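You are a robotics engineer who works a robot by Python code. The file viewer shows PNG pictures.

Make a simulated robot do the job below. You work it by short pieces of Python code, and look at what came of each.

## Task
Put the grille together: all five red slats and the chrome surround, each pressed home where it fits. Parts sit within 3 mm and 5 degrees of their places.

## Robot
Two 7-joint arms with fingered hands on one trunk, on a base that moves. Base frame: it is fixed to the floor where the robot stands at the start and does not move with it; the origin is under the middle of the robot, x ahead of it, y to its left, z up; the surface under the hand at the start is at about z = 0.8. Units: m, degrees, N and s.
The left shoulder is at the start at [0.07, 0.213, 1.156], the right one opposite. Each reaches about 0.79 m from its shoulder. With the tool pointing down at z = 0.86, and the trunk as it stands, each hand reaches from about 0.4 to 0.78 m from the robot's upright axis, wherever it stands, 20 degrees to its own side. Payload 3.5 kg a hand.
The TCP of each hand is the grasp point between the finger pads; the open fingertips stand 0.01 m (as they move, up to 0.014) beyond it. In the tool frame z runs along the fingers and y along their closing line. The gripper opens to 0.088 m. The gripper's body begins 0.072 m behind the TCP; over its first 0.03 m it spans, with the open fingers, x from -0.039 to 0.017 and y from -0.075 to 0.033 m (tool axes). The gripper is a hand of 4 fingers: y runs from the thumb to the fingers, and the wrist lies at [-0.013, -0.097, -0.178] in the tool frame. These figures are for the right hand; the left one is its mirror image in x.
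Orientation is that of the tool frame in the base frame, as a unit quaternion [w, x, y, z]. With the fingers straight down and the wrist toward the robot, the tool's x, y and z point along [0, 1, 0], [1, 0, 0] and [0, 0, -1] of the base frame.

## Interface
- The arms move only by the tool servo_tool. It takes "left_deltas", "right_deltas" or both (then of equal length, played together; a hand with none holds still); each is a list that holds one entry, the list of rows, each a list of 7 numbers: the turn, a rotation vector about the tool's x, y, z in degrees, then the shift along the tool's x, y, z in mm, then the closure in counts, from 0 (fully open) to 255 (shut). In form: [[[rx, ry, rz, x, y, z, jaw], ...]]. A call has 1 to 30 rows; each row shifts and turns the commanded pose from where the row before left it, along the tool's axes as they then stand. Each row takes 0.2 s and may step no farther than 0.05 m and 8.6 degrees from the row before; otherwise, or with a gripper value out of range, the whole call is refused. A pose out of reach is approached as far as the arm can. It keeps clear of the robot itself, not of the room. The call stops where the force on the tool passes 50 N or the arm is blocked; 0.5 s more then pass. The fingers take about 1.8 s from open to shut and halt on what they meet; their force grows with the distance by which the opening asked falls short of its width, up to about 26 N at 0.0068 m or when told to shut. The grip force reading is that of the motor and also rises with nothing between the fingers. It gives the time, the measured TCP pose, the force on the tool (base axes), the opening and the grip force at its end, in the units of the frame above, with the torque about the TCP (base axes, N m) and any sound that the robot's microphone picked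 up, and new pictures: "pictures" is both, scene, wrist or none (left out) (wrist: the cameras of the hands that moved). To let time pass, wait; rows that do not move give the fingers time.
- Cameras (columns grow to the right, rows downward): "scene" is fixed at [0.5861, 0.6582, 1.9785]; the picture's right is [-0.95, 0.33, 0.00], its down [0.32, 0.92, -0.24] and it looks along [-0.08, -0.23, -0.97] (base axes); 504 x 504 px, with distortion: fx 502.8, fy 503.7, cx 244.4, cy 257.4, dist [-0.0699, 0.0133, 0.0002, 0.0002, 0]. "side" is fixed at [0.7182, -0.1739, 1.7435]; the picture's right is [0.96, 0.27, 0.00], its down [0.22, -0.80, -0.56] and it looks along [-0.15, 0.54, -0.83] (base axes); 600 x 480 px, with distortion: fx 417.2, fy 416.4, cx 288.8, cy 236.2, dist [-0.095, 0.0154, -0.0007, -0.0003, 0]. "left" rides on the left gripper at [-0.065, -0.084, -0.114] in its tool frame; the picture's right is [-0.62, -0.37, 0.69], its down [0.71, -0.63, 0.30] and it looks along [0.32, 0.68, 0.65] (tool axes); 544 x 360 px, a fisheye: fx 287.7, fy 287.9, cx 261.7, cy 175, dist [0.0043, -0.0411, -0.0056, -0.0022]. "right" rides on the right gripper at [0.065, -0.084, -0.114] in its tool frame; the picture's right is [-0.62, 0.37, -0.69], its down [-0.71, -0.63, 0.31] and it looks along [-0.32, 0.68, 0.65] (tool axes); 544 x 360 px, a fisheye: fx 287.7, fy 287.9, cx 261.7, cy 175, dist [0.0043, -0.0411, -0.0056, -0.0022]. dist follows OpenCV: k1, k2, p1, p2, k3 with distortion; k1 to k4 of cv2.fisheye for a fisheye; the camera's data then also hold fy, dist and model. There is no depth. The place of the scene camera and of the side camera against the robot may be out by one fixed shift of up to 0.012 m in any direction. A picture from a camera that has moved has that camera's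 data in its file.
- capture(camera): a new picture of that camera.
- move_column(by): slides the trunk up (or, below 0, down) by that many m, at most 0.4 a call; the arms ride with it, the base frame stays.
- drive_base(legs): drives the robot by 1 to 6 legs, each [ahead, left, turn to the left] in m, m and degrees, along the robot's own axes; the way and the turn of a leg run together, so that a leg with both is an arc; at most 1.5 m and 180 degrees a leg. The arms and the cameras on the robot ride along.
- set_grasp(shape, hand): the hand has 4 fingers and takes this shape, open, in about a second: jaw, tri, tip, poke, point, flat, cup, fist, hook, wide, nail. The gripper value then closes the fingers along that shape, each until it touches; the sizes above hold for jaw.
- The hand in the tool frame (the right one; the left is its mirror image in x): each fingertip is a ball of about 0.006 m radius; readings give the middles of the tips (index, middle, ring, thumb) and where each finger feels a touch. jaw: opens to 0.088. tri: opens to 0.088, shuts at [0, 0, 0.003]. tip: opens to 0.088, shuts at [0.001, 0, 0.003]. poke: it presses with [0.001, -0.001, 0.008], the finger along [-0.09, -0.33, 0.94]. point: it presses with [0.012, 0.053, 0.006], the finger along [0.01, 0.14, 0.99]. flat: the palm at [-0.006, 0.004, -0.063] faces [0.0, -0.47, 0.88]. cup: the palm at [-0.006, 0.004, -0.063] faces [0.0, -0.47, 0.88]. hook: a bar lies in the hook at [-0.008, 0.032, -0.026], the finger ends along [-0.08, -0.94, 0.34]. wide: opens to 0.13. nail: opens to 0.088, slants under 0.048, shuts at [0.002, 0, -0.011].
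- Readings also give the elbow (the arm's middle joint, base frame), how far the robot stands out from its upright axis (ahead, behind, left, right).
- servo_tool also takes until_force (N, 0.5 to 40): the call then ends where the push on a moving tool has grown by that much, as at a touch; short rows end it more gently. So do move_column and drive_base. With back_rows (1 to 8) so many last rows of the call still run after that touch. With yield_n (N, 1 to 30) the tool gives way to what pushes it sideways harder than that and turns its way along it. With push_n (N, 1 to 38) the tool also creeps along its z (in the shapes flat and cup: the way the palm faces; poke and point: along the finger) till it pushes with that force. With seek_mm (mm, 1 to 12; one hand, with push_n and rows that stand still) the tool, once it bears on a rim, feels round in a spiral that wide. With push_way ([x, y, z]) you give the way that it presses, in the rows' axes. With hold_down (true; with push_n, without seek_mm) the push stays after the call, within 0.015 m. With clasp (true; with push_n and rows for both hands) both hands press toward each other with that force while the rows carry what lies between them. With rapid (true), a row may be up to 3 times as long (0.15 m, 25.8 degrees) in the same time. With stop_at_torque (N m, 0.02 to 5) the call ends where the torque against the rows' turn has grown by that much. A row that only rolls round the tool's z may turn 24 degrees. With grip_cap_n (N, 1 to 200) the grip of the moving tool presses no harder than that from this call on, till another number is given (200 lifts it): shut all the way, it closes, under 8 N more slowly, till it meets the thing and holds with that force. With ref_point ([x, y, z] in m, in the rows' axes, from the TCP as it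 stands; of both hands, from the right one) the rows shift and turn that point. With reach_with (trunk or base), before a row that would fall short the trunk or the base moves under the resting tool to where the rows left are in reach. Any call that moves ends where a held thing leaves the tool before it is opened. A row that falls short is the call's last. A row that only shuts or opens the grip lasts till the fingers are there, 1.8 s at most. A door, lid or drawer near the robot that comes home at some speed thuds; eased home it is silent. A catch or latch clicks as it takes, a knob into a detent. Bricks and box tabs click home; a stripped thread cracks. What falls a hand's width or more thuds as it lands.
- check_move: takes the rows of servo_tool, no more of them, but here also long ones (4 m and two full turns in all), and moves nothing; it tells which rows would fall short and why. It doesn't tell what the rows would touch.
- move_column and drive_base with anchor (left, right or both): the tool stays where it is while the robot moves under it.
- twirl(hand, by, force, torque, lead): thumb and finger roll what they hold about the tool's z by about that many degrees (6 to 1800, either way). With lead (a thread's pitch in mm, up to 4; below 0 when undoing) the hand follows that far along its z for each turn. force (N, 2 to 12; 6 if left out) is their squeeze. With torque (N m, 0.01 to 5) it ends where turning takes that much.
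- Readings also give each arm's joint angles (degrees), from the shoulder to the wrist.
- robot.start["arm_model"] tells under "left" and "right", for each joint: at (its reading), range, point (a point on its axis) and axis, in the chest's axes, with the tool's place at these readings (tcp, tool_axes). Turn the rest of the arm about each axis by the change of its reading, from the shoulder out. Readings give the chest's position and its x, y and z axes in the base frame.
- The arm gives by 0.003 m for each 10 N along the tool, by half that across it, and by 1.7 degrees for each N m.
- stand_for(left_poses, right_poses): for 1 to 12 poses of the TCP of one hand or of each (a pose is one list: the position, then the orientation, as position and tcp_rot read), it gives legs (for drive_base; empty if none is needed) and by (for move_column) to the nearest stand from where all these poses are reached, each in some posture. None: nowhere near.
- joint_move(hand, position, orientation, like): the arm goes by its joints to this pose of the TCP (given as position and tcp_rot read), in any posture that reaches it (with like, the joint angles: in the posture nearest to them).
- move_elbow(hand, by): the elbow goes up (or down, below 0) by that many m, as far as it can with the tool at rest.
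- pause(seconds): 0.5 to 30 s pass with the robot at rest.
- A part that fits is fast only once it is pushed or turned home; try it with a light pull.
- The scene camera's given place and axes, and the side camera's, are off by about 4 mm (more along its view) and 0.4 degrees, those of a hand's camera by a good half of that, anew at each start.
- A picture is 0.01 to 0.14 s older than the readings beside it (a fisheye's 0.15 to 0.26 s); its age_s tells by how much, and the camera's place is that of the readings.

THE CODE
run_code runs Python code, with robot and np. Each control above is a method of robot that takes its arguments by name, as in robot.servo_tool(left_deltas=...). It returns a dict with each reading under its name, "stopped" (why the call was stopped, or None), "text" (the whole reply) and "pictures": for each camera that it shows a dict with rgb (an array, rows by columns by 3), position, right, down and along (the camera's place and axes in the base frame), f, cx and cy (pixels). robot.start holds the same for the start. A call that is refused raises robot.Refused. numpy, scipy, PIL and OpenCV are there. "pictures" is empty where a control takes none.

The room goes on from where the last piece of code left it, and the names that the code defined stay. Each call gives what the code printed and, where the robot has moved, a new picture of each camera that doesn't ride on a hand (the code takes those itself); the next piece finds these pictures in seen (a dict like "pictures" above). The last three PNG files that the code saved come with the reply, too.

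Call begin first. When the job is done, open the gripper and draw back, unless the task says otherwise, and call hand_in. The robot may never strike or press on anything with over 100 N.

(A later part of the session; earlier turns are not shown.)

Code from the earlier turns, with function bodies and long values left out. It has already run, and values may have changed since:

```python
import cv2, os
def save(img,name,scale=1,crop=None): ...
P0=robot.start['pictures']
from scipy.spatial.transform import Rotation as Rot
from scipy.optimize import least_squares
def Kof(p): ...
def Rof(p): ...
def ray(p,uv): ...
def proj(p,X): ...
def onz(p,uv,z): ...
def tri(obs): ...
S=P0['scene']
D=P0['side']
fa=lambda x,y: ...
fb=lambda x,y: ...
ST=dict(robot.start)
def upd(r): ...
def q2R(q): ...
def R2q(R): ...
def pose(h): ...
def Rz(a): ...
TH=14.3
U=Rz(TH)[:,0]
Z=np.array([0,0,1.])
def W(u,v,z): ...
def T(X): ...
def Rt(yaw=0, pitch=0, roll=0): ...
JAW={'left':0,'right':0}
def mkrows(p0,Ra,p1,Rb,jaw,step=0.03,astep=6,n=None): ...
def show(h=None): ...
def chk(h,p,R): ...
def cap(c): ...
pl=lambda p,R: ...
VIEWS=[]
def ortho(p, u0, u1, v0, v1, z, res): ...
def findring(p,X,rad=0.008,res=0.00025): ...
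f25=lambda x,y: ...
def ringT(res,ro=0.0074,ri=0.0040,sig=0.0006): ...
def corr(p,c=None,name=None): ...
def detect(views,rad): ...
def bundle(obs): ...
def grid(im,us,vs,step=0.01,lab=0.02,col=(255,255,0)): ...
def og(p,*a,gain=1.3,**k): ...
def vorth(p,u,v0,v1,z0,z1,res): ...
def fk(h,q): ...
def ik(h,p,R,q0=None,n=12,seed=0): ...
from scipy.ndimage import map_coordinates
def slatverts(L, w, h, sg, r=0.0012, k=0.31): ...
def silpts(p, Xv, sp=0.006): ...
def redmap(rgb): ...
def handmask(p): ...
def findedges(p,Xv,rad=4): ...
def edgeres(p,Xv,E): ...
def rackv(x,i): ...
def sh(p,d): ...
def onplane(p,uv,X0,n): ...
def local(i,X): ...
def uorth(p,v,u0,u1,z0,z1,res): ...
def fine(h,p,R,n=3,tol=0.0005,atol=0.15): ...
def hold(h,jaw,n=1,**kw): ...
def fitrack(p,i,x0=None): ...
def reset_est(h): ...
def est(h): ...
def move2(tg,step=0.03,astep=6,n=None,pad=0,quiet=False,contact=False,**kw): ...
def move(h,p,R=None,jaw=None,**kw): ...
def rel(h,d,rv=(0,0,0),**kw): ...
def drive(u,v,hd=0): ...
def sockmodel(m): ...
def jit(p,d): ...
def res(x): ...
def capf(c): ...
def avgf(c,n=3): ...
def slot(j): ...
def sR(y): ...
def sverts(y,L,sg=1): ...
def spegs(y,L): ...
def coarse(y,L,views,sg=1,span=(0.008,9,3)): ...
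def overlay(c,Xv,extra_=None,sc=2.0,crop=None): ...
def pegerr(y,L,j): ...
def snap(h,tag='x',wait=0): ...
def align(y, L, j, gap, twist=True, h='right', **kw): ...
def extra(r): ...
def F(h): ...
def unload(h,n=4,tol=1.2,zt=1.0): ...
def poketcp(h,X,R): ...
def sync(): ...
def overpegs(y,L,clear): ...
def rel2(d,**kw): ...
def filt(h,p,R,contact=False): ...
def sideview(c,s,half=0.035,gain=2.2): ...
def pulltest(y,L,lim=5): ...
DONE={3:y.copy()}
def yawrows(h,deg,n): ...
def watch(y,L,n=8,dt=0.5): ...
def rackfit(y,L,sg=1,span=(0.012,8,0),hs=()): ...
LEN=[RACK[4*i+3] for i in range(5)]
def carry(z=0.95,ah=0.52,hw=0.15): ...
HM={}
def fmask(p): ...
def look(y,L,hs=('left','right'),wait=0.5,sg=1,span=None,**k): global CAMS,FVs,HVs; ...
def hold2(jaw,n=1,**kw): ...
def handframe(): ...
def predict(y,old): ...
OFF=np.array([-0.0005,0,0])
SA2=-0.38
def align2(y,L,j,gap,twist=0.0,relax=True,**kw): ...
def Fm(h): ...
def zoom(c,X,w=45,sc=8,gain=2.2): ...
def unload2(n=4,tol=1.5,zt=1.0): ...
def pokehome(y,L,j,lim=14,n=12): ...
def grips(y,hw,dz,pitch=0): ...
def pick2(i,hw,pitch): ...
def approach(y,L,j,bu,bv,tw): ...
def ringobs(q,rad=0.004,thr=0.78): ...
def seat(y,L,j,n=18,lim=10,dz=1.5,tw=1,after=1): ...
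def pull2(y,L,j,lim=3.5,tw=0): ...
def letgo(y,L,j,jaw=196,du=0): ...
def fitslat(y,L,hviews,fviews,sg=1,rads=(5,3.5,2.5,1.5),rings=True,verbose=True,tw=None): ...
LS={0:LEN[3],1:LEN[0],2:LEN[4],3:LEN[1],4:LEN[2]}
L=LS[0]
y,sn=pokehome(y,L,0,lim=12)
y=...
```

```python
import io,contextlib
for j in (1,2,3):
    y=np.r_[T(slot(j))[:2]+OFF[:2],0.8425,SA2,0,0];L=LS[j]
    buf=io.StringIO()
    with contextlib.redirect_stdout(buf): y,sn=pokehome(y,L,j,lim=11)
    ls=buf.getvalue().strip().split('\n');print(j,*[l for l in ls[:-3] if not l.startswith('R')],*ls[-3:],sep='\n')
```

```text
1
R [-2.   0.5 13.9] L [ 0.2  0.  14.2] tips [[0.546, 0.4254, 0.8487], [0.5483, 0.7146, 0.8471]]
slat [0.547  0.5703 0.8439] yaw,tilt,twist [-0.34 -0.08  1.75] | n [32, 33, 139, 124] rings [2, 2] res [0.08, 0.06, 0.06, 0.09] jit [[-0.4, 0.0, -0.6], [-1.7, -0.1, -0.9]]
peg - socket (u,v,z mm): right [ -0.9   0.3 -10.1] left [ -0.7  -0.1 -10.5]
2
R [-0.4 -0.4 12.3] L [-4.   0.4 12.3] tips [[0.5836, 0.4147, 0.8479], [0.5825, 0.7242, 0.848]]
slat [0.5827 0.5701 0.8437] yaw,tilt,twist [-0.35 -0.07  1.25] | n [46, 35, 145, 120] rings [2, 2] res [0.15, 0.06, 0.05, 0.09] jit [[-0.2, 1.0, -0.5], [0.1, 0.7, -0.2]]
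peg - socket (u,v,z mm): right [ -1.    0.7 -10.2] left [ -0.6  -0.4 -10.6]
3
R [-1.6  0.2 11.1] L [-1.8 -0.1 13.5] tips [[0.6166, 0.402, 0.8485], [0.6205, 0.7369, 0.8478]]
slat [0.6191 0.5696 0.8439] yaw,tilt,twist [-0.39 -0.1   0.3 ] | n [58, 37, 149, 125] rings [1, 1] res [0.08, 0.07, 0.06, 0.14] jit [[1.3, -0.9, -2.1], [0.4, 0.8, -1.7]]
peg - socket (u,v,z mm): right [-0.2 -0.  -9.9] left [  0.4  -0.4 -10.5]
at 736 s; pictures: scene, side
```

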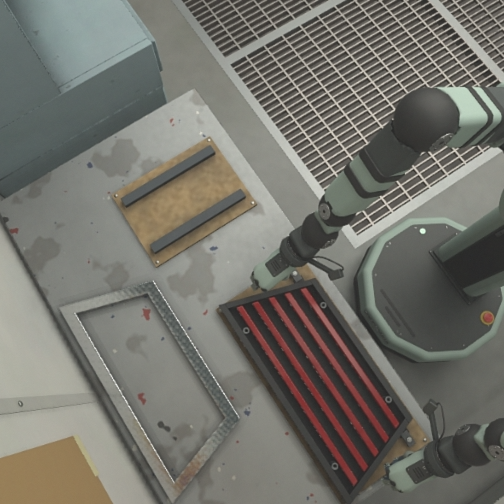

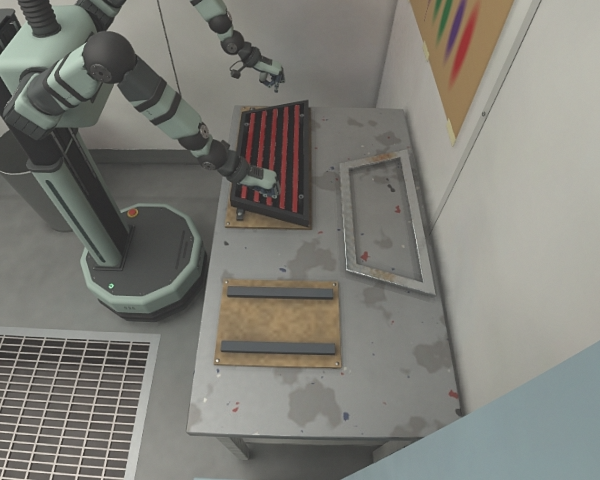

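```python
move2({'right':(W(0.62,0.47,0.92),Rt(0,10)),'left':(W(0.60,0.80,0.93),Rt(0,5))},quiet=True)
for h in('left','right'): upd(robot.set_grasp(shape='tri',hand=h))
hold2(200,n=2)
L=LS[4];y=np.r_[T(slot(4))[:2]+OFF[:2],0.8436,SA2,0,0]
move('right',W(y[0],0.50,0.865),Rt(SA2,10),step=0.015,quiet=True)
y=look(y,L,rads=(3,2,1.5),tw=0.5);sync()
r=move('right',W(0.6535,0.50,0.8425),Rt(SA2,10),step=0.005,until_force=4)
if not r['stopped']:
    hold('right',255,n=2,grip_cap_n=14)
    y=pulltest(y,L,lim=5)
    hold('right',203,n=2)
rel('right',(-1,0,15),step=0.004,contact=True);rel('right',(0,0,70),step=0.015)
y=look(y,L,rads=(3,2,1.5),tw=0.5);pegerr(y,L,4)
```

```text
left uvz [0.601  0.8007 0.9301] yaw,roll,pitch [-0.14  0.28  5.02] F [0.2 0.7 0.5] M [-0.    0.03 -0.02] w 0.018 gf 0.1
right uvz [0.6223 0.4709 0.9224] yaw,roll,pitch [-0.1   0.07  9.98] F [ 0.1 -1.1 -0.6] M [ 0.01 -0.01 -0.02] w 0.0175 gf 0.1
slat [0.6544 0.5707 0.8436] yaw,tilt,twist [-0.39 -0.13  0.5 ] | n [41, 47, 137, 104] rings [1, 0] res [0.03, 0.05, 0.03, 0.19] jit [[-0.1, 0.2, -0.6], [0.6, 0.3, 0.0]]
right uvz [0.6526 0.4971 0.8424] yaw,roll,pitch [-0.52  0.01 10.05] F [-0.7  0.6  1.6] M [-0.   -0.05 -0.02] w 0.0175 gf 0.1
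right uvz [0.6529 0.4977 0.8419] yaw,roll,pitch [-0.52  0.03  9.89] F [-0.5  1.2  0.6] M [-0.01  0.02  0.  ] w 0.0094 gf 13.8
pull [ 0.  -0.7 -0. ] rise mm 0.1 [-0.39 -0.25  2.12]
pull [ 0.2 -0.6 -4.6] rise mm -0.4 [-0.39 -0.08  2.02]
pull [ 0.   0.6 -6.6] rise mm 0.54 [-0.39 -0.37  1.86]
right uvz [0.6531 0.497  0.8424] yaw,roll,pitch [-0.53 -0.06  9.96] F [-2.1 -0.2  0.6] M [-0.01  0.   -0.01] w 0.0089 gf 14.2
right uvz [0.6535 0.4971 0.8428] yaw,roll,pitch [-0.43  0.   10.06] F [-0.8 -0.4  1.9] M [ 0.03 -0.03 -0.02] w 0.018 gf 0.0
right uvz [0.652  0.4987 0.857 ] yaw,roll,pitch [-0.52  0.03  9.89] F [ 0.2 -0.1  0.4] M [-0.01  0.02  0.  ] w 0.0185 gf 0.0
right uvz [0.6528 0.4974 0.9265] yaw,roll,pitch [-0.52  0.03  9.89] F [1.2 0.9 0. ] M [-0.04  0.01 -0.01] w 0.0185 gf 0.1
slat [0.6544 0.5708 0.8442] yaw,tilt,twist [-0.39 -0.29  0.5 ] | n [42, 63, 137, 99] rings [1, 1] res [0.05, 0.04, 0.02, 0.2] jit [[-0.1, 0.2, -0.7], [0.4, 1.5, -1.1]]
peg - socket (u,v,z mm): right [-0.9  1.7 -9. ] left [ -0.3   0.3 -10.8]
at 755 s; pictures: scene, side
```

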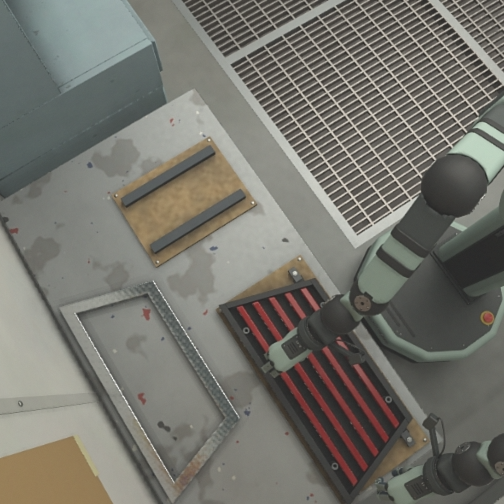

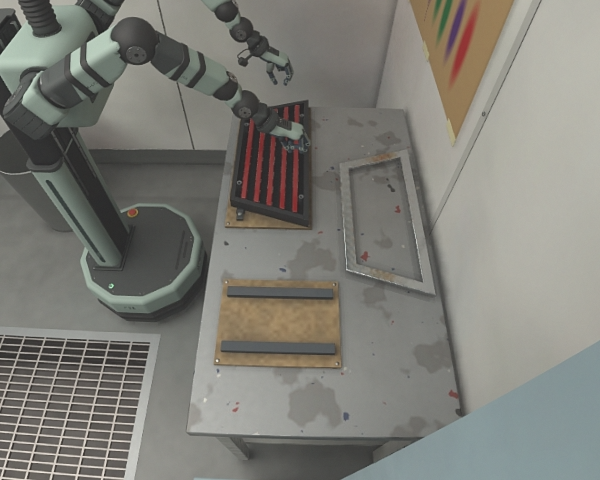

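```python
for h in('left','right'): upd(robot.set_grasp(shape='poke',hand=h));JAW[h]=0
move2({'right':(W(0.63,0.38,0.905),Rt(0,15)),'left':(W(0.63,0.76,0.905),Rt(0,15))},quiet=True)
y=look(y,L,rads=(3,2,1.5),tw=0.5);pegerr(y,L,4);sync()
y=np.r_[T(slot(4))[:2]+OFF[:2],0.8435,SA2,0,0]
y,sn=pokehome(y,L,4,lim=11)
```

```text
slat [0.6544 0.5725 0.844 ] yaw,tilt,twist [-0.38 -0.22  0.5 ] | n [54, 37, 128, 124] rings [1, 1] res [0.05, 0.06, 0.03, 0.19] jit [[0.4, -0.3, -1.2], [-0.5, 0.3, -0.6]]
peg - socket (u,v,z mm): right [-0.8  3.4 -9.5] left [ -0.3   2.1 -10.9]
R [0.  0.2 0.4] L [ 0.  -0.2  0.2] tips [[0.6552, 0.391, 0.8526], [0.6545, 0.7478, 0.8529]]
R [-0.1  0.4 -0.2] L [0.  0.1 0.2] tips [[0.6571, 0.3923, 0.8515], [0.6555, 0.7471, 0.8514]]
R [-0.6  0.1  1.8] L [-0.3 -0.  -0.1] tips [[0.6567, 0.394, 0.8497], [0.6555, 0.7489, 0.8498]]
R [1.  0.3 2.7] L [-0.6  0.3  2.5] tips [[0.6531, 0.3913, 0.8495], [0.6555, 0.7486, 0.8486]]
R [ 2.1 -0.2  4.7] L [-0.9  2.1  6.6] tips [[0.6496, 0.3925, 0.8491], [0.656, 0.7469, 0.85]]
R [ 1.8 -0.6  6.2] L [-1.6  1.7  7.7] tips [[0.6462, 0.3921, 0.8489], [0.6562, 0.7469, 0.8493]]
R [-0.6 -0.7  8.4] L [-0.6  1.3 10.3] tips [[0.6481, 0.3936, 0.8487], [0.6561, 0.748, 0.8485]]
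R [-0.7 -0.7 11.8] L [ 3.6  2.1 12.3] tips [[0.6477, 0.3937, 0.8486], [0.6565, 0.7465, 0.8496]]
slat [0.6545 0.5702 0.8436] yaw,tilt,twist [-0.39 -0.11  1.82] | n [38, 38, 148, 122] rings [1, 1] res [0.06, 0.06, 0.05, 0.15] jit [[1.7, 0.5, -0.2], [2.0, 0.9, -0.8]]
peg - socket (u,v,z mm): right [ -1.4   1.2 -10.1] left [ -0.8  -0.1 -10.8]
at 777 s; pictures: scene, side
```

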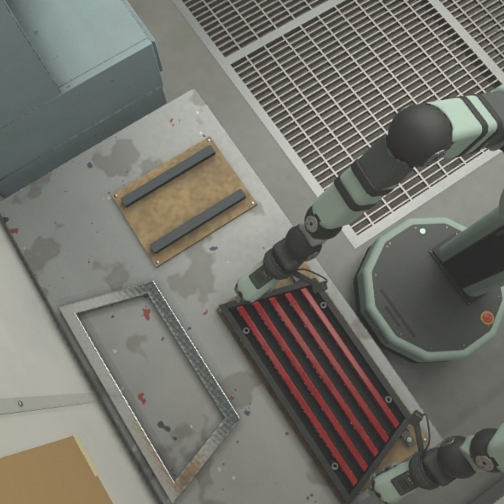

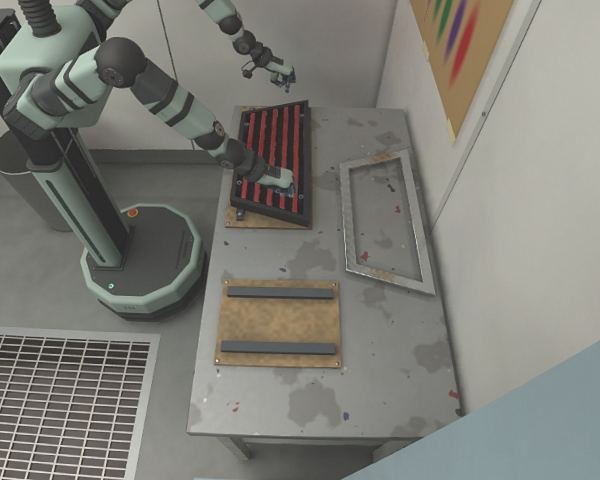

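```python
carry(z=0.95,ah=0.55,hw=0.22)
for h in('left','right'): upd(robot.set_grasp(shape='tri',hand=h))
hold2(100,n=2)
drive(0.17,0.37)
SV=[]
for (u,hw,z,yw,pt) in [(0.76,0.24,0.87,0,20),(0.86,0.27,0.90,0,0),(0.88,0.25,0.97,20,0)]:
    move2({'right':(W(u,0.365-hw,z),Rt(yw,pt)),'left':(W(u,0.365+hw,z+(0.02 if u<0.8 else 0)),Rt(-yw,pt))},until_force=8)
    upd(robot.pause(seconds=0.5));SV+=[snap('left'),snap('right')]
ims=[cv2.resize(v['rgb'],None,fx=1.4,fy=1.4,interpolation=cv2.INTER_CUBIC) for v in SV]
save(np.vstack([np.hstack(ims[i:i+2]) for i in (0,2,4)]),'a.png')
```

```text
left uvz [0.543  0.81   0.9514] yaw,roll,pitch [ 0.08  0.   -0.  ] F [0.  0.2 0. ] M [-0.02  0.01  0.  ] w 0.0538 gf 0.0
right uvz [0.544  0.3683 0.9499] yaw,roll,pitch [ 0.08 -0.02  0.16] F [-0.2 -0.3 -0.1] M [ 0.02 -0.01  0.02] w 0.0537 gf 0.2
base [0.1598 0.3742] -0.6000000000000014
left uvz [0.7103 0.5925 0.953 ] yaw,roll,pitch [ 0.24  0.   -0.  ] F [ 0.1 -0.   0. ] M [-0.   -0.02  0.03] w 0.0538 gf 0.1
right uvz [0.711  0.1527 0.9502] yaw,roll,pitch [ 0.24 -0.02  0.16] F [-0.7 -0.1  0.6] M [0.   0.   0.02] w 0.0537 gf 0.0
right uvz [0.7634 0.1243 0.8684] yaw,roll,pitch [ 0.05  0.01 20.11] F [-0.4  0.4  0.1] M [ 0.01  0.01 -0.04] w 0.0537 gf 0.1
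left uvz [0.7582 0.6048 0.8862] yaw,roll,pitch [-0.15 -0.21 20.16] F [-0.7 -0.6  0.3] M [ 0.01  0.02 -0.02] w 0.0538 gf 0.0
right uvz [0.8617 0.097  0.899 ] yaw,roll,pitch [0.08 0.32 0.04] F [-0.5  0.3  0. ] M [ 0.04 -0.01  0.01] w 0.0537 gf 0.0
left uvz [0.8613 0.6344 0.8996] yaw,roll,pitch [-0.08  0.11 -0.23] F [0.5 0.5 0.2] M [ 0.01  0.02 -0.02] w 0.0538 gf 0.1
right uvz [0.8788 0.1147 0.9718] yaw,roll,pitch [19.91 -0.26  0.01] F [ 0.1  0.4 -0.3] M [ 0.    0.01 -0.01] w 0.0537 gf 0.1
left uvz [0.8822 0.6184 0.9732] yaw,roll,pitch [-20.05  -0.08  -0.08] F [ 0.4 -0.3  0.9] M [-0.01  0.01 -0.02] w 0.0538 gf 0.1
at 801 s; pictures: scene, side, a.png
```

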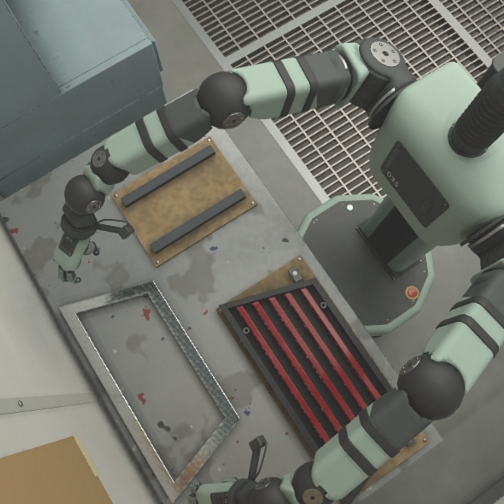

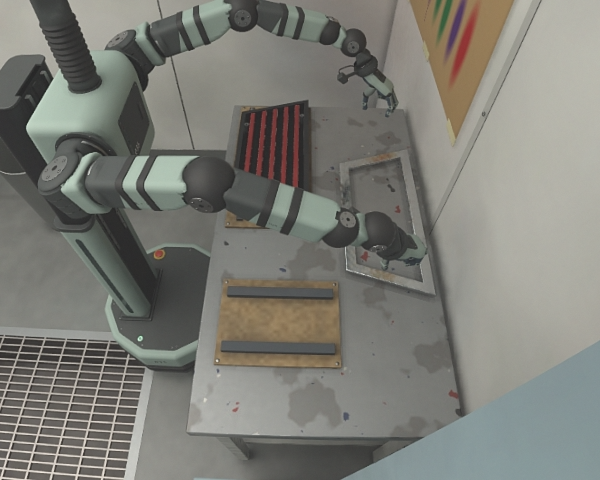

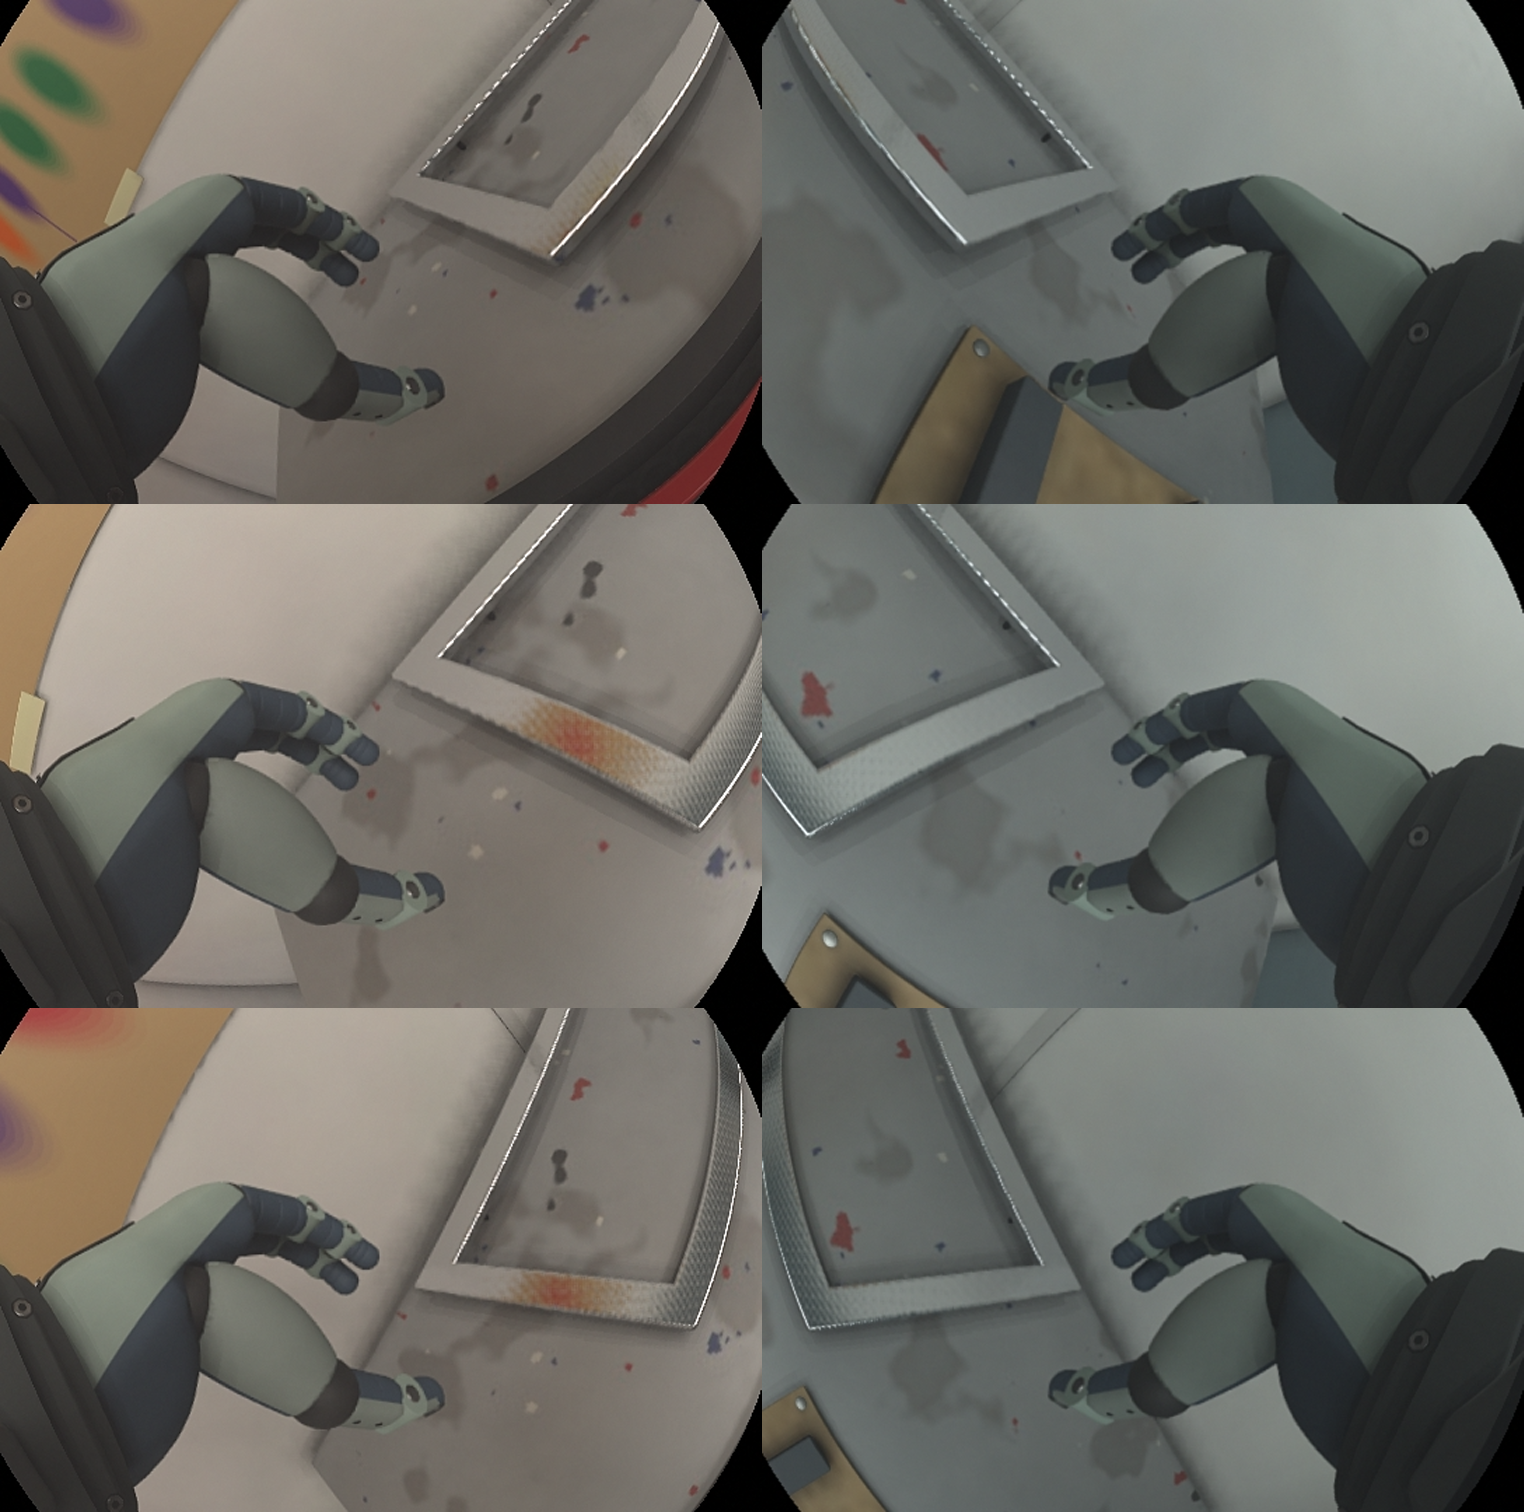

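```python
SC=[corr(p) for p in SV]
zt=0.820
save(np.vstack([np.hstack([og(SC[2],0.77,1.03,0.50,0.65,zt,0.0003),og(SC[4],0.77,1.03,0.50,0.65,zt,0.0003),og(SC[0],0.77,1.03,0.50,0.65,zt,0.0003)])]),'a.png')
save(np.vstack([np.hstack([og(SC[3],0.77,1.03,0.08,0.23,zt,0.0003),og(SC[5],0.77,1.03,0.08,0.23,zt,0.0003),og(SC[1],0.77,1.03,0.08,0.23,zt,0.0003)])]),'b.png')
save(np.hstack([zoom(SC[0],W(0.80,0.53,0.815),w=60,sc=6,gain=1.5),zoom(SC[1],W(0.98,0.17,0.815),w=60,sc=6,gain=1.5)]),'c.png')
```

```text
at 801 s; pictures: a.png, b.png, c.png
```

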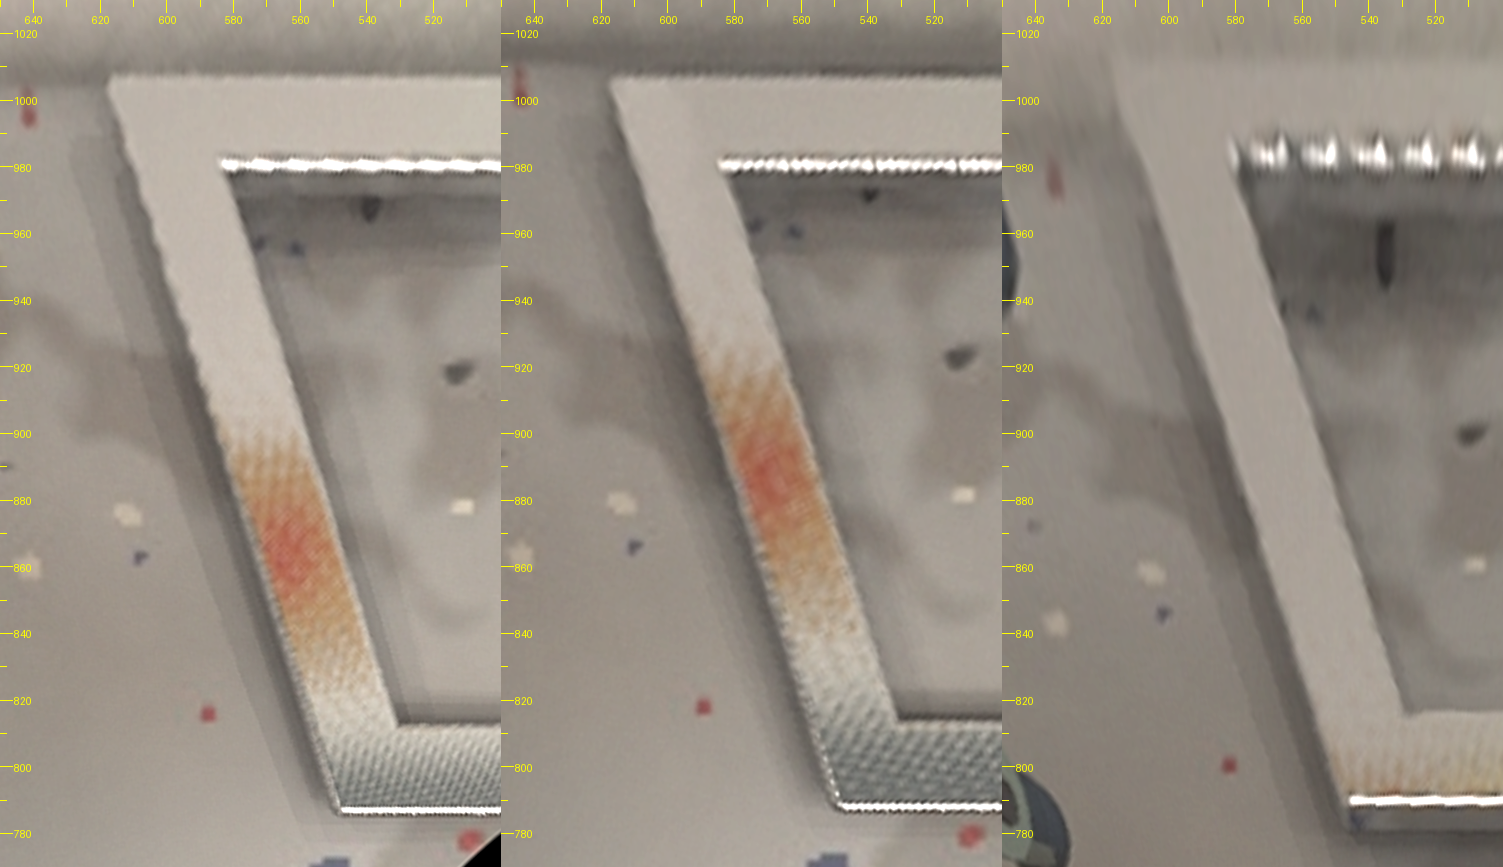

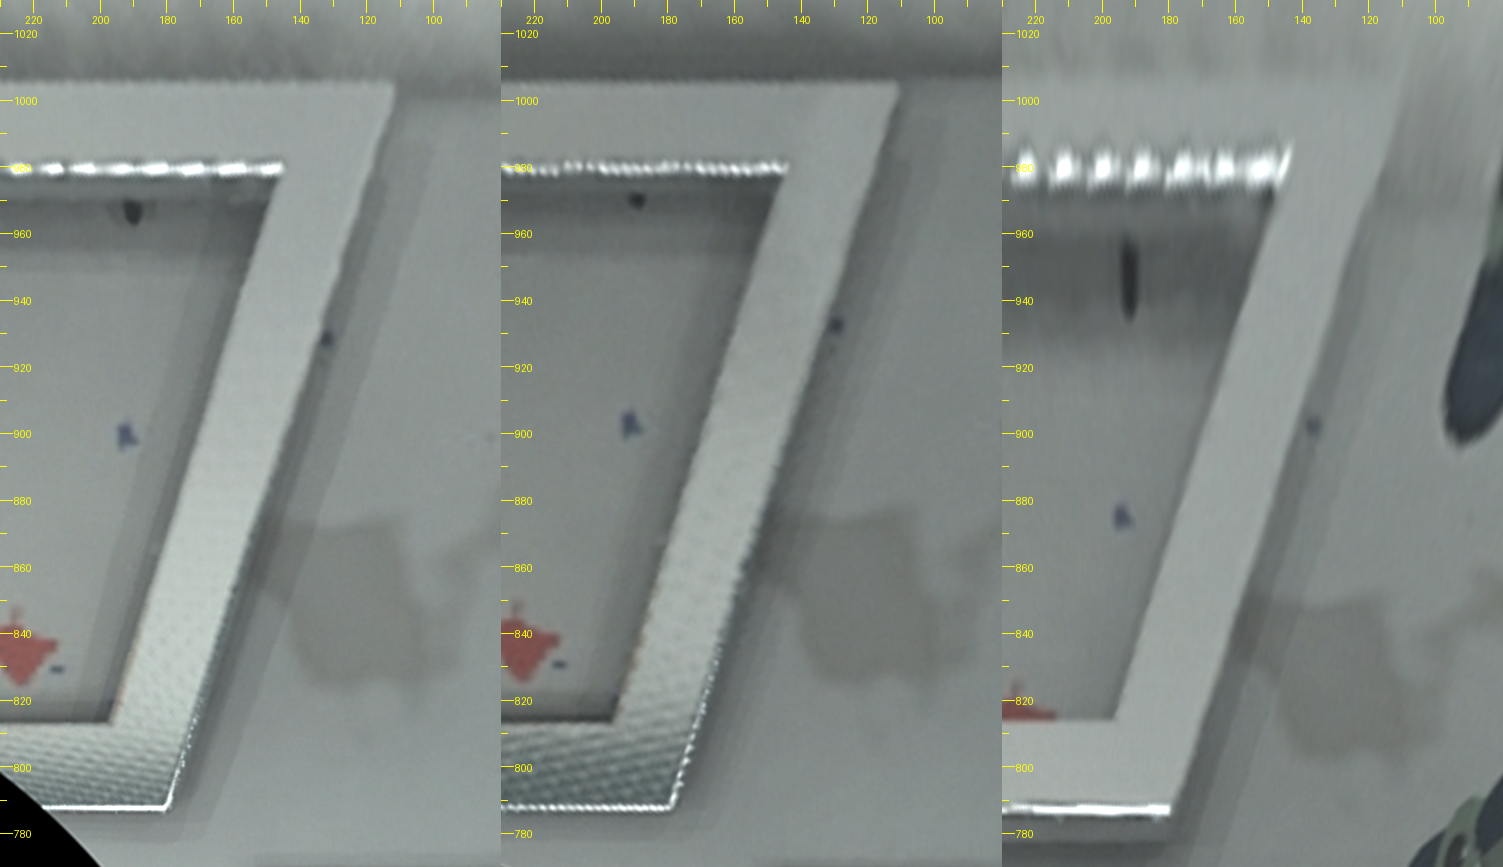

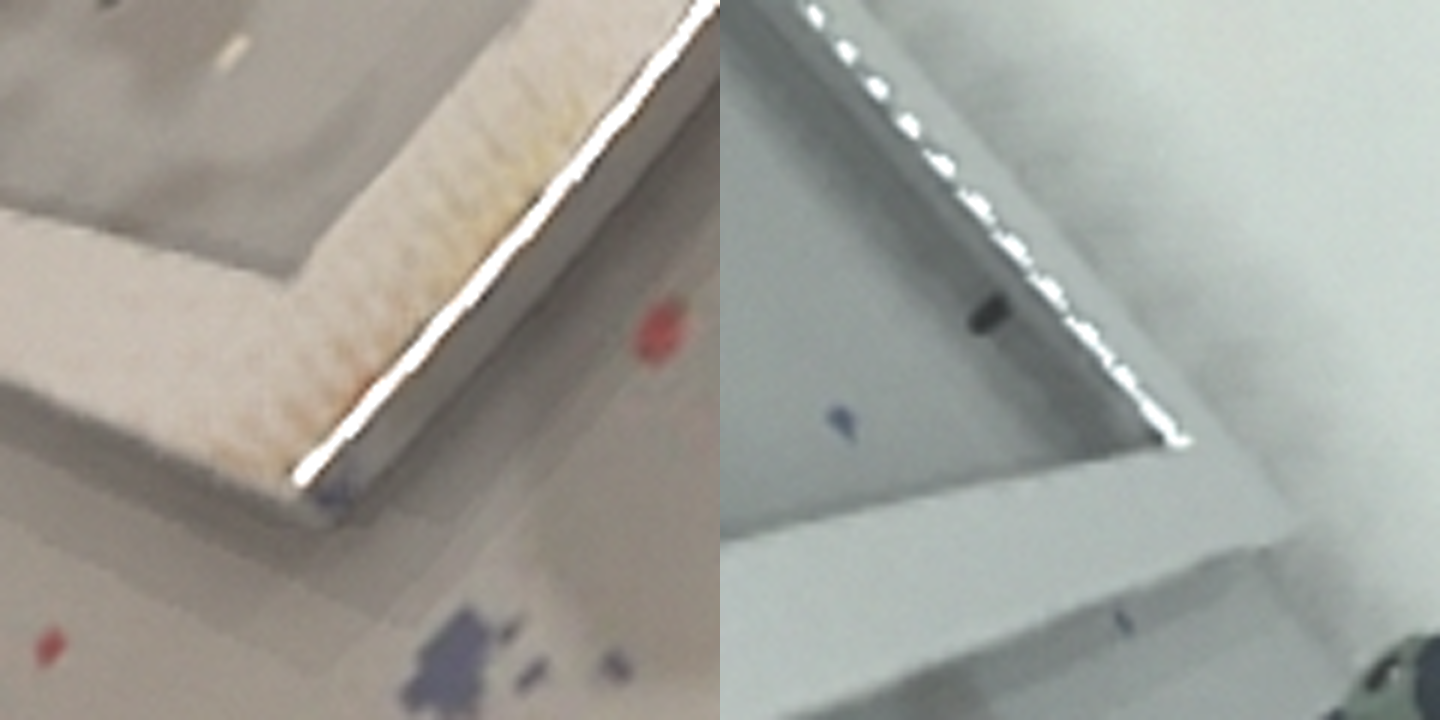

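```python
def Rside(h,yaw,tilt):
    s=1 if h=='right' else -1
    # tilt about the closing axis, wrist back toward the robot
    return Rt(s*yaw)@Rot.from_euler('y',-s*tilt,degrees=True).as_matrix()
R=Rside('right',72.8,15);print('wrist',T(R@np.array([-0.013,-0.097,-0.178])),'left',T(Rside('left',72.8,15)@np.array([0.013,-0.097,-0.178])))
for bu in (0.19,):
  for drop in (0.05,0.14):
    for ug in (0.86,0.88,0.90):
        s=''
        for yaw,tilt in((72.8,0),(72.8,10),(72.8,18),(62,10),(62,18)):
            p=np.array([ug-bu,-(0.2055+(ug-0.8965)*0.31),0.8195-(1.156-drop)])
            o=ik('right',p,Rz(-TH)@Rside('right',yaw,tilt),q0=[90,20,0,30,-30,-40,-80],n=2);s+=' | %s'%('m%.0f e%.0f'%(o[0][0],o[0][1][3]) if o else '-')
        print(bu,drop,ug,s)
pl_=P0['left'];pl_['hand']='left'
for z in (0,0.1,0.2,0.3): print(z,T(onz(corr(pl_),[(510,133),(370,355),(450,250)],z))[:,:2].round(3).tolist(),'13:',T(onz(corr(VIEWS[13]),[(455,180)],z))[:,:2].round(3).tolist())
save(np.hstack([cv2.resize(pl_['rgb'][:,300:],None,fx=2.5,fy=2.5),cv2.resize(VIEWS[13]['rgb'][:,300:],None,fx=2.5,fy=2.5)]),'a.png')
```

```text
wrist [-0.0607 -0.0828  0.1753] left [-0.0607  0.0828  0.1753]
0.19 0.05 0.86  | - | m38 e40 | m42 e54 | m42 e52 | m44 e62
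0.19 0.05 0.88  | - | m14 e16 | m40 e42 | m36 e38 | m41 e52
0.19 0.05 0.9  | - | - | m21 e23 | - | m37 e39
0.19 0.14 0.86  | m14 e16 | m43 e48 | m46 e61 | m46 e57 | m49 e67
0.19 0.14 0.88  | - | m30 e32 | m42 e50 | m42 e46 | m44 e58
0.19 0.14 0.9  | - | - | m33 e35 | m26 e28 | m41 e47
0 [[0.503, -0.24], [0.501, 0.869], [0.518, 0.316]] 13: [[0.487, 0.394]]
0.1 [[0.49, -0.195], [0.488, 0.822], [0.504, 0.315]] 13: [[0.483, 0.426]]
0.2 [[0.477, -0.149], [0.475, 0.775], [0.489, 0.314]] 13: [[0.478, 0.459]]
0.3 [[0.464, -0.104], [0.462, 0.728], [0.475, 0.314]] 13: [[0.474, 0.492]]
at 801 s; pictures: a.png
```

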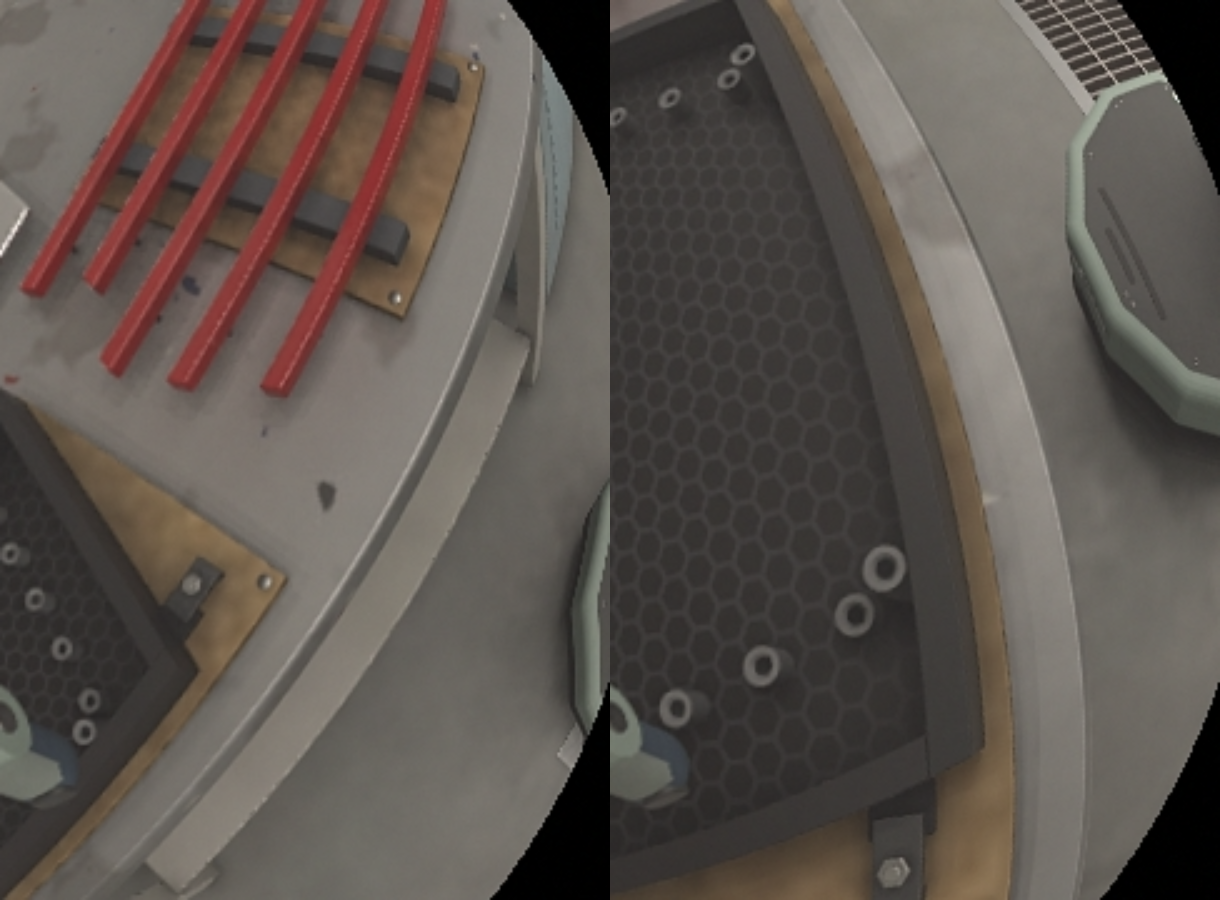

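```python
FD=np.array([0.110,0.219,0.311,0.026,0.0256])   # half depth, half width at middle, slope, bar width, side bar width
def fcorners(d):
    hd,hm,k,w,ws=d;c=np.sqrt(1+k*k)
    o=[(-hd,-(hm-k*hd)),(hd,-(hm+k*hd)),(hd,hm+k*hd),(-hd,hm-k*hd)]
    hi=hd-w;mi=hm-ws*c
    i=[(-hi,-(mi-k*hi)),(hi,-(mi+k*hi)),(hi,mi+k*hi),(-hi,mi-k*hi)]
    return np.array([(a,b,0.) for a,b in o+i])
FE=[(i,(i+1)%4,1) for i in range(4)]+[(4+i,4+(i+1)%4,-1) for i in range(4)]
FPEG=np.array([[-0.0884,-0.124,-0.0195],[0.0885,-0.1719,-0.0195],[-0.0884,0.124,-0.0195],[0.0885,0.1719,-0.0195]]);TS=[0,6,7,13]
def fpts(y,d,idx,t,cam,r=0.001):
    C=fcorners(d);R=sR(y);a=C[[FE[i][0] for i in idx]];b=C[[FE[i][1] for i in idx]];s=np.array([FE[i][2] for i in idx])[:,None]
    e=(b-a)/np.linalg.norm(b-a,axis=1)[:,None];n=np.c_[e[:,1],-e[:,0],0*e[:,0]]*s
    X=a+(b-a)*np.array(t)[:,None];ax=X-r*n-r*Z
    cl=(cam-W(*y[:3]))@R;dv=cl-ax;dv-=e*(dv*e).sum(1)[:,None];dv/=np.linalg.norm(dv,axis=1)[:,None]
    m=np.cross(e,dv);m*=np.sign((m*n).sum(1))[:,None]
    return (ax+r*m)@R.T+W(*y[:3]),e@R.T,n@R.T,(dv*n).sum(1)
def fedges(p,y,d,rad,face=0.08,sp=0.008):
    C=fcorners(d);idx=[];t=[]
    for i,(a,b,s) in enumerate(FE):
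        n=int(np.linalg.norm(C[a]-C[b])/sp)
        for k in range(1,n): idx.append(i);t.append(k/n)
    X,e,n,fc=fpts(y,d,idx,t,p['position'])
    a=proj(p,X);tg=proj(p,X+e*1e-4)-a;tg/=np.linalg.norm(tg,axis=1)[:,None];nr=np.c_[tg[:,1],-tg[:,0]];nr*=np.sign(((proj(p,X+n*1e-3)-a)*nr).sum(1))[:,None]
    if 'f32' not in p: p['f32']=np.minimum(p['rgb'].astype(np.float32),200)
    H,Wd=p['rgb'].shape[:2];s=np.arange(-rad-2,rad+2.01,0.25);out=[];m_=p.get('mask')
    ca=(X-p['position'])@Rof(p)[2]
    for k in range(len(X)):
        if fc[k]>face or ca[k]<0.02 or not(8<a[k,0]<Wd-8 and 8<a[k,1]<H-8): continue
        if p['model']=='fisheye' and np.hypot(a[k,0]-p['cx'],a[k,1]-p['cy'])>265: continue
        if m_ is not None and m_[int(a[k,1]),int(a[k,0])]: continue
        pts=a[k]+s[:,None]*nr[k]
        v=np.mean([map_coordinates(p['f32'][...,1],[pts[:,1]+o*tg[k,1],pts[:,0]+o*tg[k,0]],order=1) for o in(-1.5,-.75,0,.75,1.5)],0)
        g=v[:-6]-v[6:];g[:4]=0;g[-4:]=0;m=g.argmax()
        if g[m]<10 or m<=4 or m>=len(g)-5: continue
        w=np.maximum(g[m-3:m+4]-0.5*g[m],0);so=(s[m:m+7]*w).sum()/w.sum()
        out.append((idx[k],t[k],a[k]+so*nr[k],nr[k]))
    return out
def feres(p,y,d,E):
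    if not E: return np.zeros(0)
    X=fpts(y,d,[e[0] for e in E],[e[1] for e in E],p['position'])[0]
    return ((proj(p,X)-np.array([e[2] for e in E]))*np.array([e[3] for e in E])).sum(1)
rob=lambda e,c=1.5:np.sign(e)*c*np.sqrt(np.log1p((e/c)**2))
for p in SV: p['mask']=HM[p['hand']]
SC=[corr(p) for p in SV];FC=[corr(S),corr(D)]
x=np.r_[0.8965,0.3643,0.8205,-0.1,0,0,FD,np.zeros(36)]
for rad in(4,2.5,1.5):
    cams=[jit(q,x[11+6*k:17+6*k]) for k,q in enumerate(SC)]+FC
    E=[fedges(c,x[:6],x[6:11],rad if c['model']=='fisheye' else min(rad,2)) for c in cams]
    def f(x,parts=False):
        cams=[jit(q,x[11+6*k:17+6*k]) for k,q in enumerate(SC)]+FC
        er=[feres(c,x[:6],x[6:11],e) for c,e in zip(cams,E)]
        if parts: return er
        return np.r_[np.concatenate([rob(e/(0.5 if i<6 else 1)) for i,e in enumerate(er)]),x[11:]/np.array(([.001]*3+[.0025]*3)*6),x[4:6]/0.1]
    o=least_squares(f,x,x_scale=np.r_[[.001]*3,[.3]*3,.001,.001,.01,.001,.001,[.001]*36]);x=o.x
print(x[:6],x[6:11]);print(x[11:].reshape(-1,6)[:,:3]*1000)
for e,r_ in zip(E,f(x,True)): print({i:(sum(1 for a in e if a[0]==i),round(float(np.median([b for a,b in zip(e,r_) if a[0]==i])),2)) for i in sorted(set(a[0] for a in e))})
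YF=x[:6].copy();FD1=x[6:11].copy()
```

```text
[ 0.8952  0.3637  0.8214 -0.0725  0.103   0.0312] [0.1092 0.2185 0.3106 0.0263 0.0249]
[[-1.2407  0.3544 -1.0529]
 [-0.5199  0.0236 -0.2799]
 [ 0.5114 -0.7652 -0.9722]
 [-0.8525 -0.8511  0.2192]
 [-0.3273 -1.238  -0.5554]
 [-1.0369  0.0243  0.2849]]
{1: (17, -0.0), 6: (20, -0.0), 7: (16, -0.15)}
{1: (9, 0.01), 4: (19, 0.01), 7: (17, 0.01)}
{1: (20, -0.04), 3: (3, 0.08), 6: (20, 0.03), 7: (5, 0.29)}
{1: (21, 0.01), 3: (3, 0.27), 4: (19, -0.0), 7: (4, 0.13)}
{1: (36, -0.0), 3: (11, 0.1), 6: (20, 0.02), 7: (15, 0.07)}
{1: (37, 0.01), 3: (8, 0.02), 4: (20, -0.07), 7: (16, -0.03)}
{0: (19, 0.21), 1: (60, -0.09), 2: (18, -0.23), 3: (45, -0.43), 6: (20, -0.36), 7: (40, -0.36)}
{1: (62, 0.21), 2: (16, 0.03), 4: (18, 0.26), 7: (40, 0.07)}
at 801 s; pictures: none, as the robot has not moved
```

```python
YAWG,TILT=69,12
def fgrips(y,ug,dz,back=0):
    out={}
    for h,s in(('right',-1),('left',1)):
        loc=np.array([ug,s*(FD1[1]+FD1[2]*ug-0.0132),0]);out[h]=(W(*y[:3])+sR(y)@loc+Z*dz-U*back,Rz(y[3])@Rside(h,YAWG,TILT))
    return out
UG=-0.010
move2(fgrips(YF,UG,0.22,back=0.10),until_force=8)
r=upd(robot.drive_base(legs=[[0.02,0,0]],until_force=8));extra(r);print(T([*ST['robot x, y, heading'][:2],0]),r['stopped'])
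r=upd(robot.move_column(by=-0.13));extra(r);upd(robot.pause(seconds=0.5));reset_est('left');reset_est('right');show()
print(T(ST['chest position']),T(ST['left_elbow']),T(ST['right_elbow']),ST['right_joint angles'],ST['left_joint angles'])
tg=fgrips(YF,UG,0.04);tg2=fgrips(YF,UG,-0.002)
rows={h+'_deltas':[mkrows(*est(h),*tg[h],100,n=4)+mkrows(*tg[h],*tg2[h],100,n=2)] for h in tg}
print(robot.check_move(**rows)['text'])
```

```text
right uvz [0.7816 0.1607 1.0417] yaw,roll,pitch [ 68.56 -12.08  -0.05] F [ 0.7 -0.4 -1.5] M [ 0.01 -0.07 -0.01] w 0.0537 gf 0.1
left uvz [0.7841 0.5648 1.0412] yaw,roll,pitch [-69.09  11.98  -0.17] F [ 0.  -0.2  0.4] M [ 0.03  0.   -0.03] w 0.0538 gf 0.0
[0.1823 0.3711 0.    ] None
left uvz [0.8056 0.564  0.9115] yaw,roll,pitch [-68.92  12.17   0.02] F [-0.3  0.1 -0.1] M [-0.04  0.01  0.  ] w 0.0538 gf 0.1
right uvz [0.8027 0.161  0.9124] yaw,roll,pitch [ 68.56 -12.08  -0.05] F [-0.1 -0.3 -0.2] M [ 0.03 -0.01 -0.03] w 0.0537 gf 0.0
[0.1857 0.3734 1.0294] [0.4874 0.6411 1.2037] [0.4861 0.1003 1.1999] [131.3, 10.3, -10.6, 69.6, -46.0, -34.0, -52.0] [132.5, 10.6, -7.7, 72.1, -41.3, -33.6, -54.3]
every row is in reach
left fingertips at the last pose, as now bent (base frame): [[0.731, 0.737, 0.814], [0.743, 0.746, 0.818], [0.723, 0.779, 0.869], [0.699, 0.795, 0.817]]
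right fingertips at the last pose, as now bent (base frame): [[0.816, 0.409, 0.813], [0.83, 0.407, 0.817], [0.828, 0.368, 0.867], [0.814, 0.343, 0.815]]
at 811 s; pictures: scene, side
```

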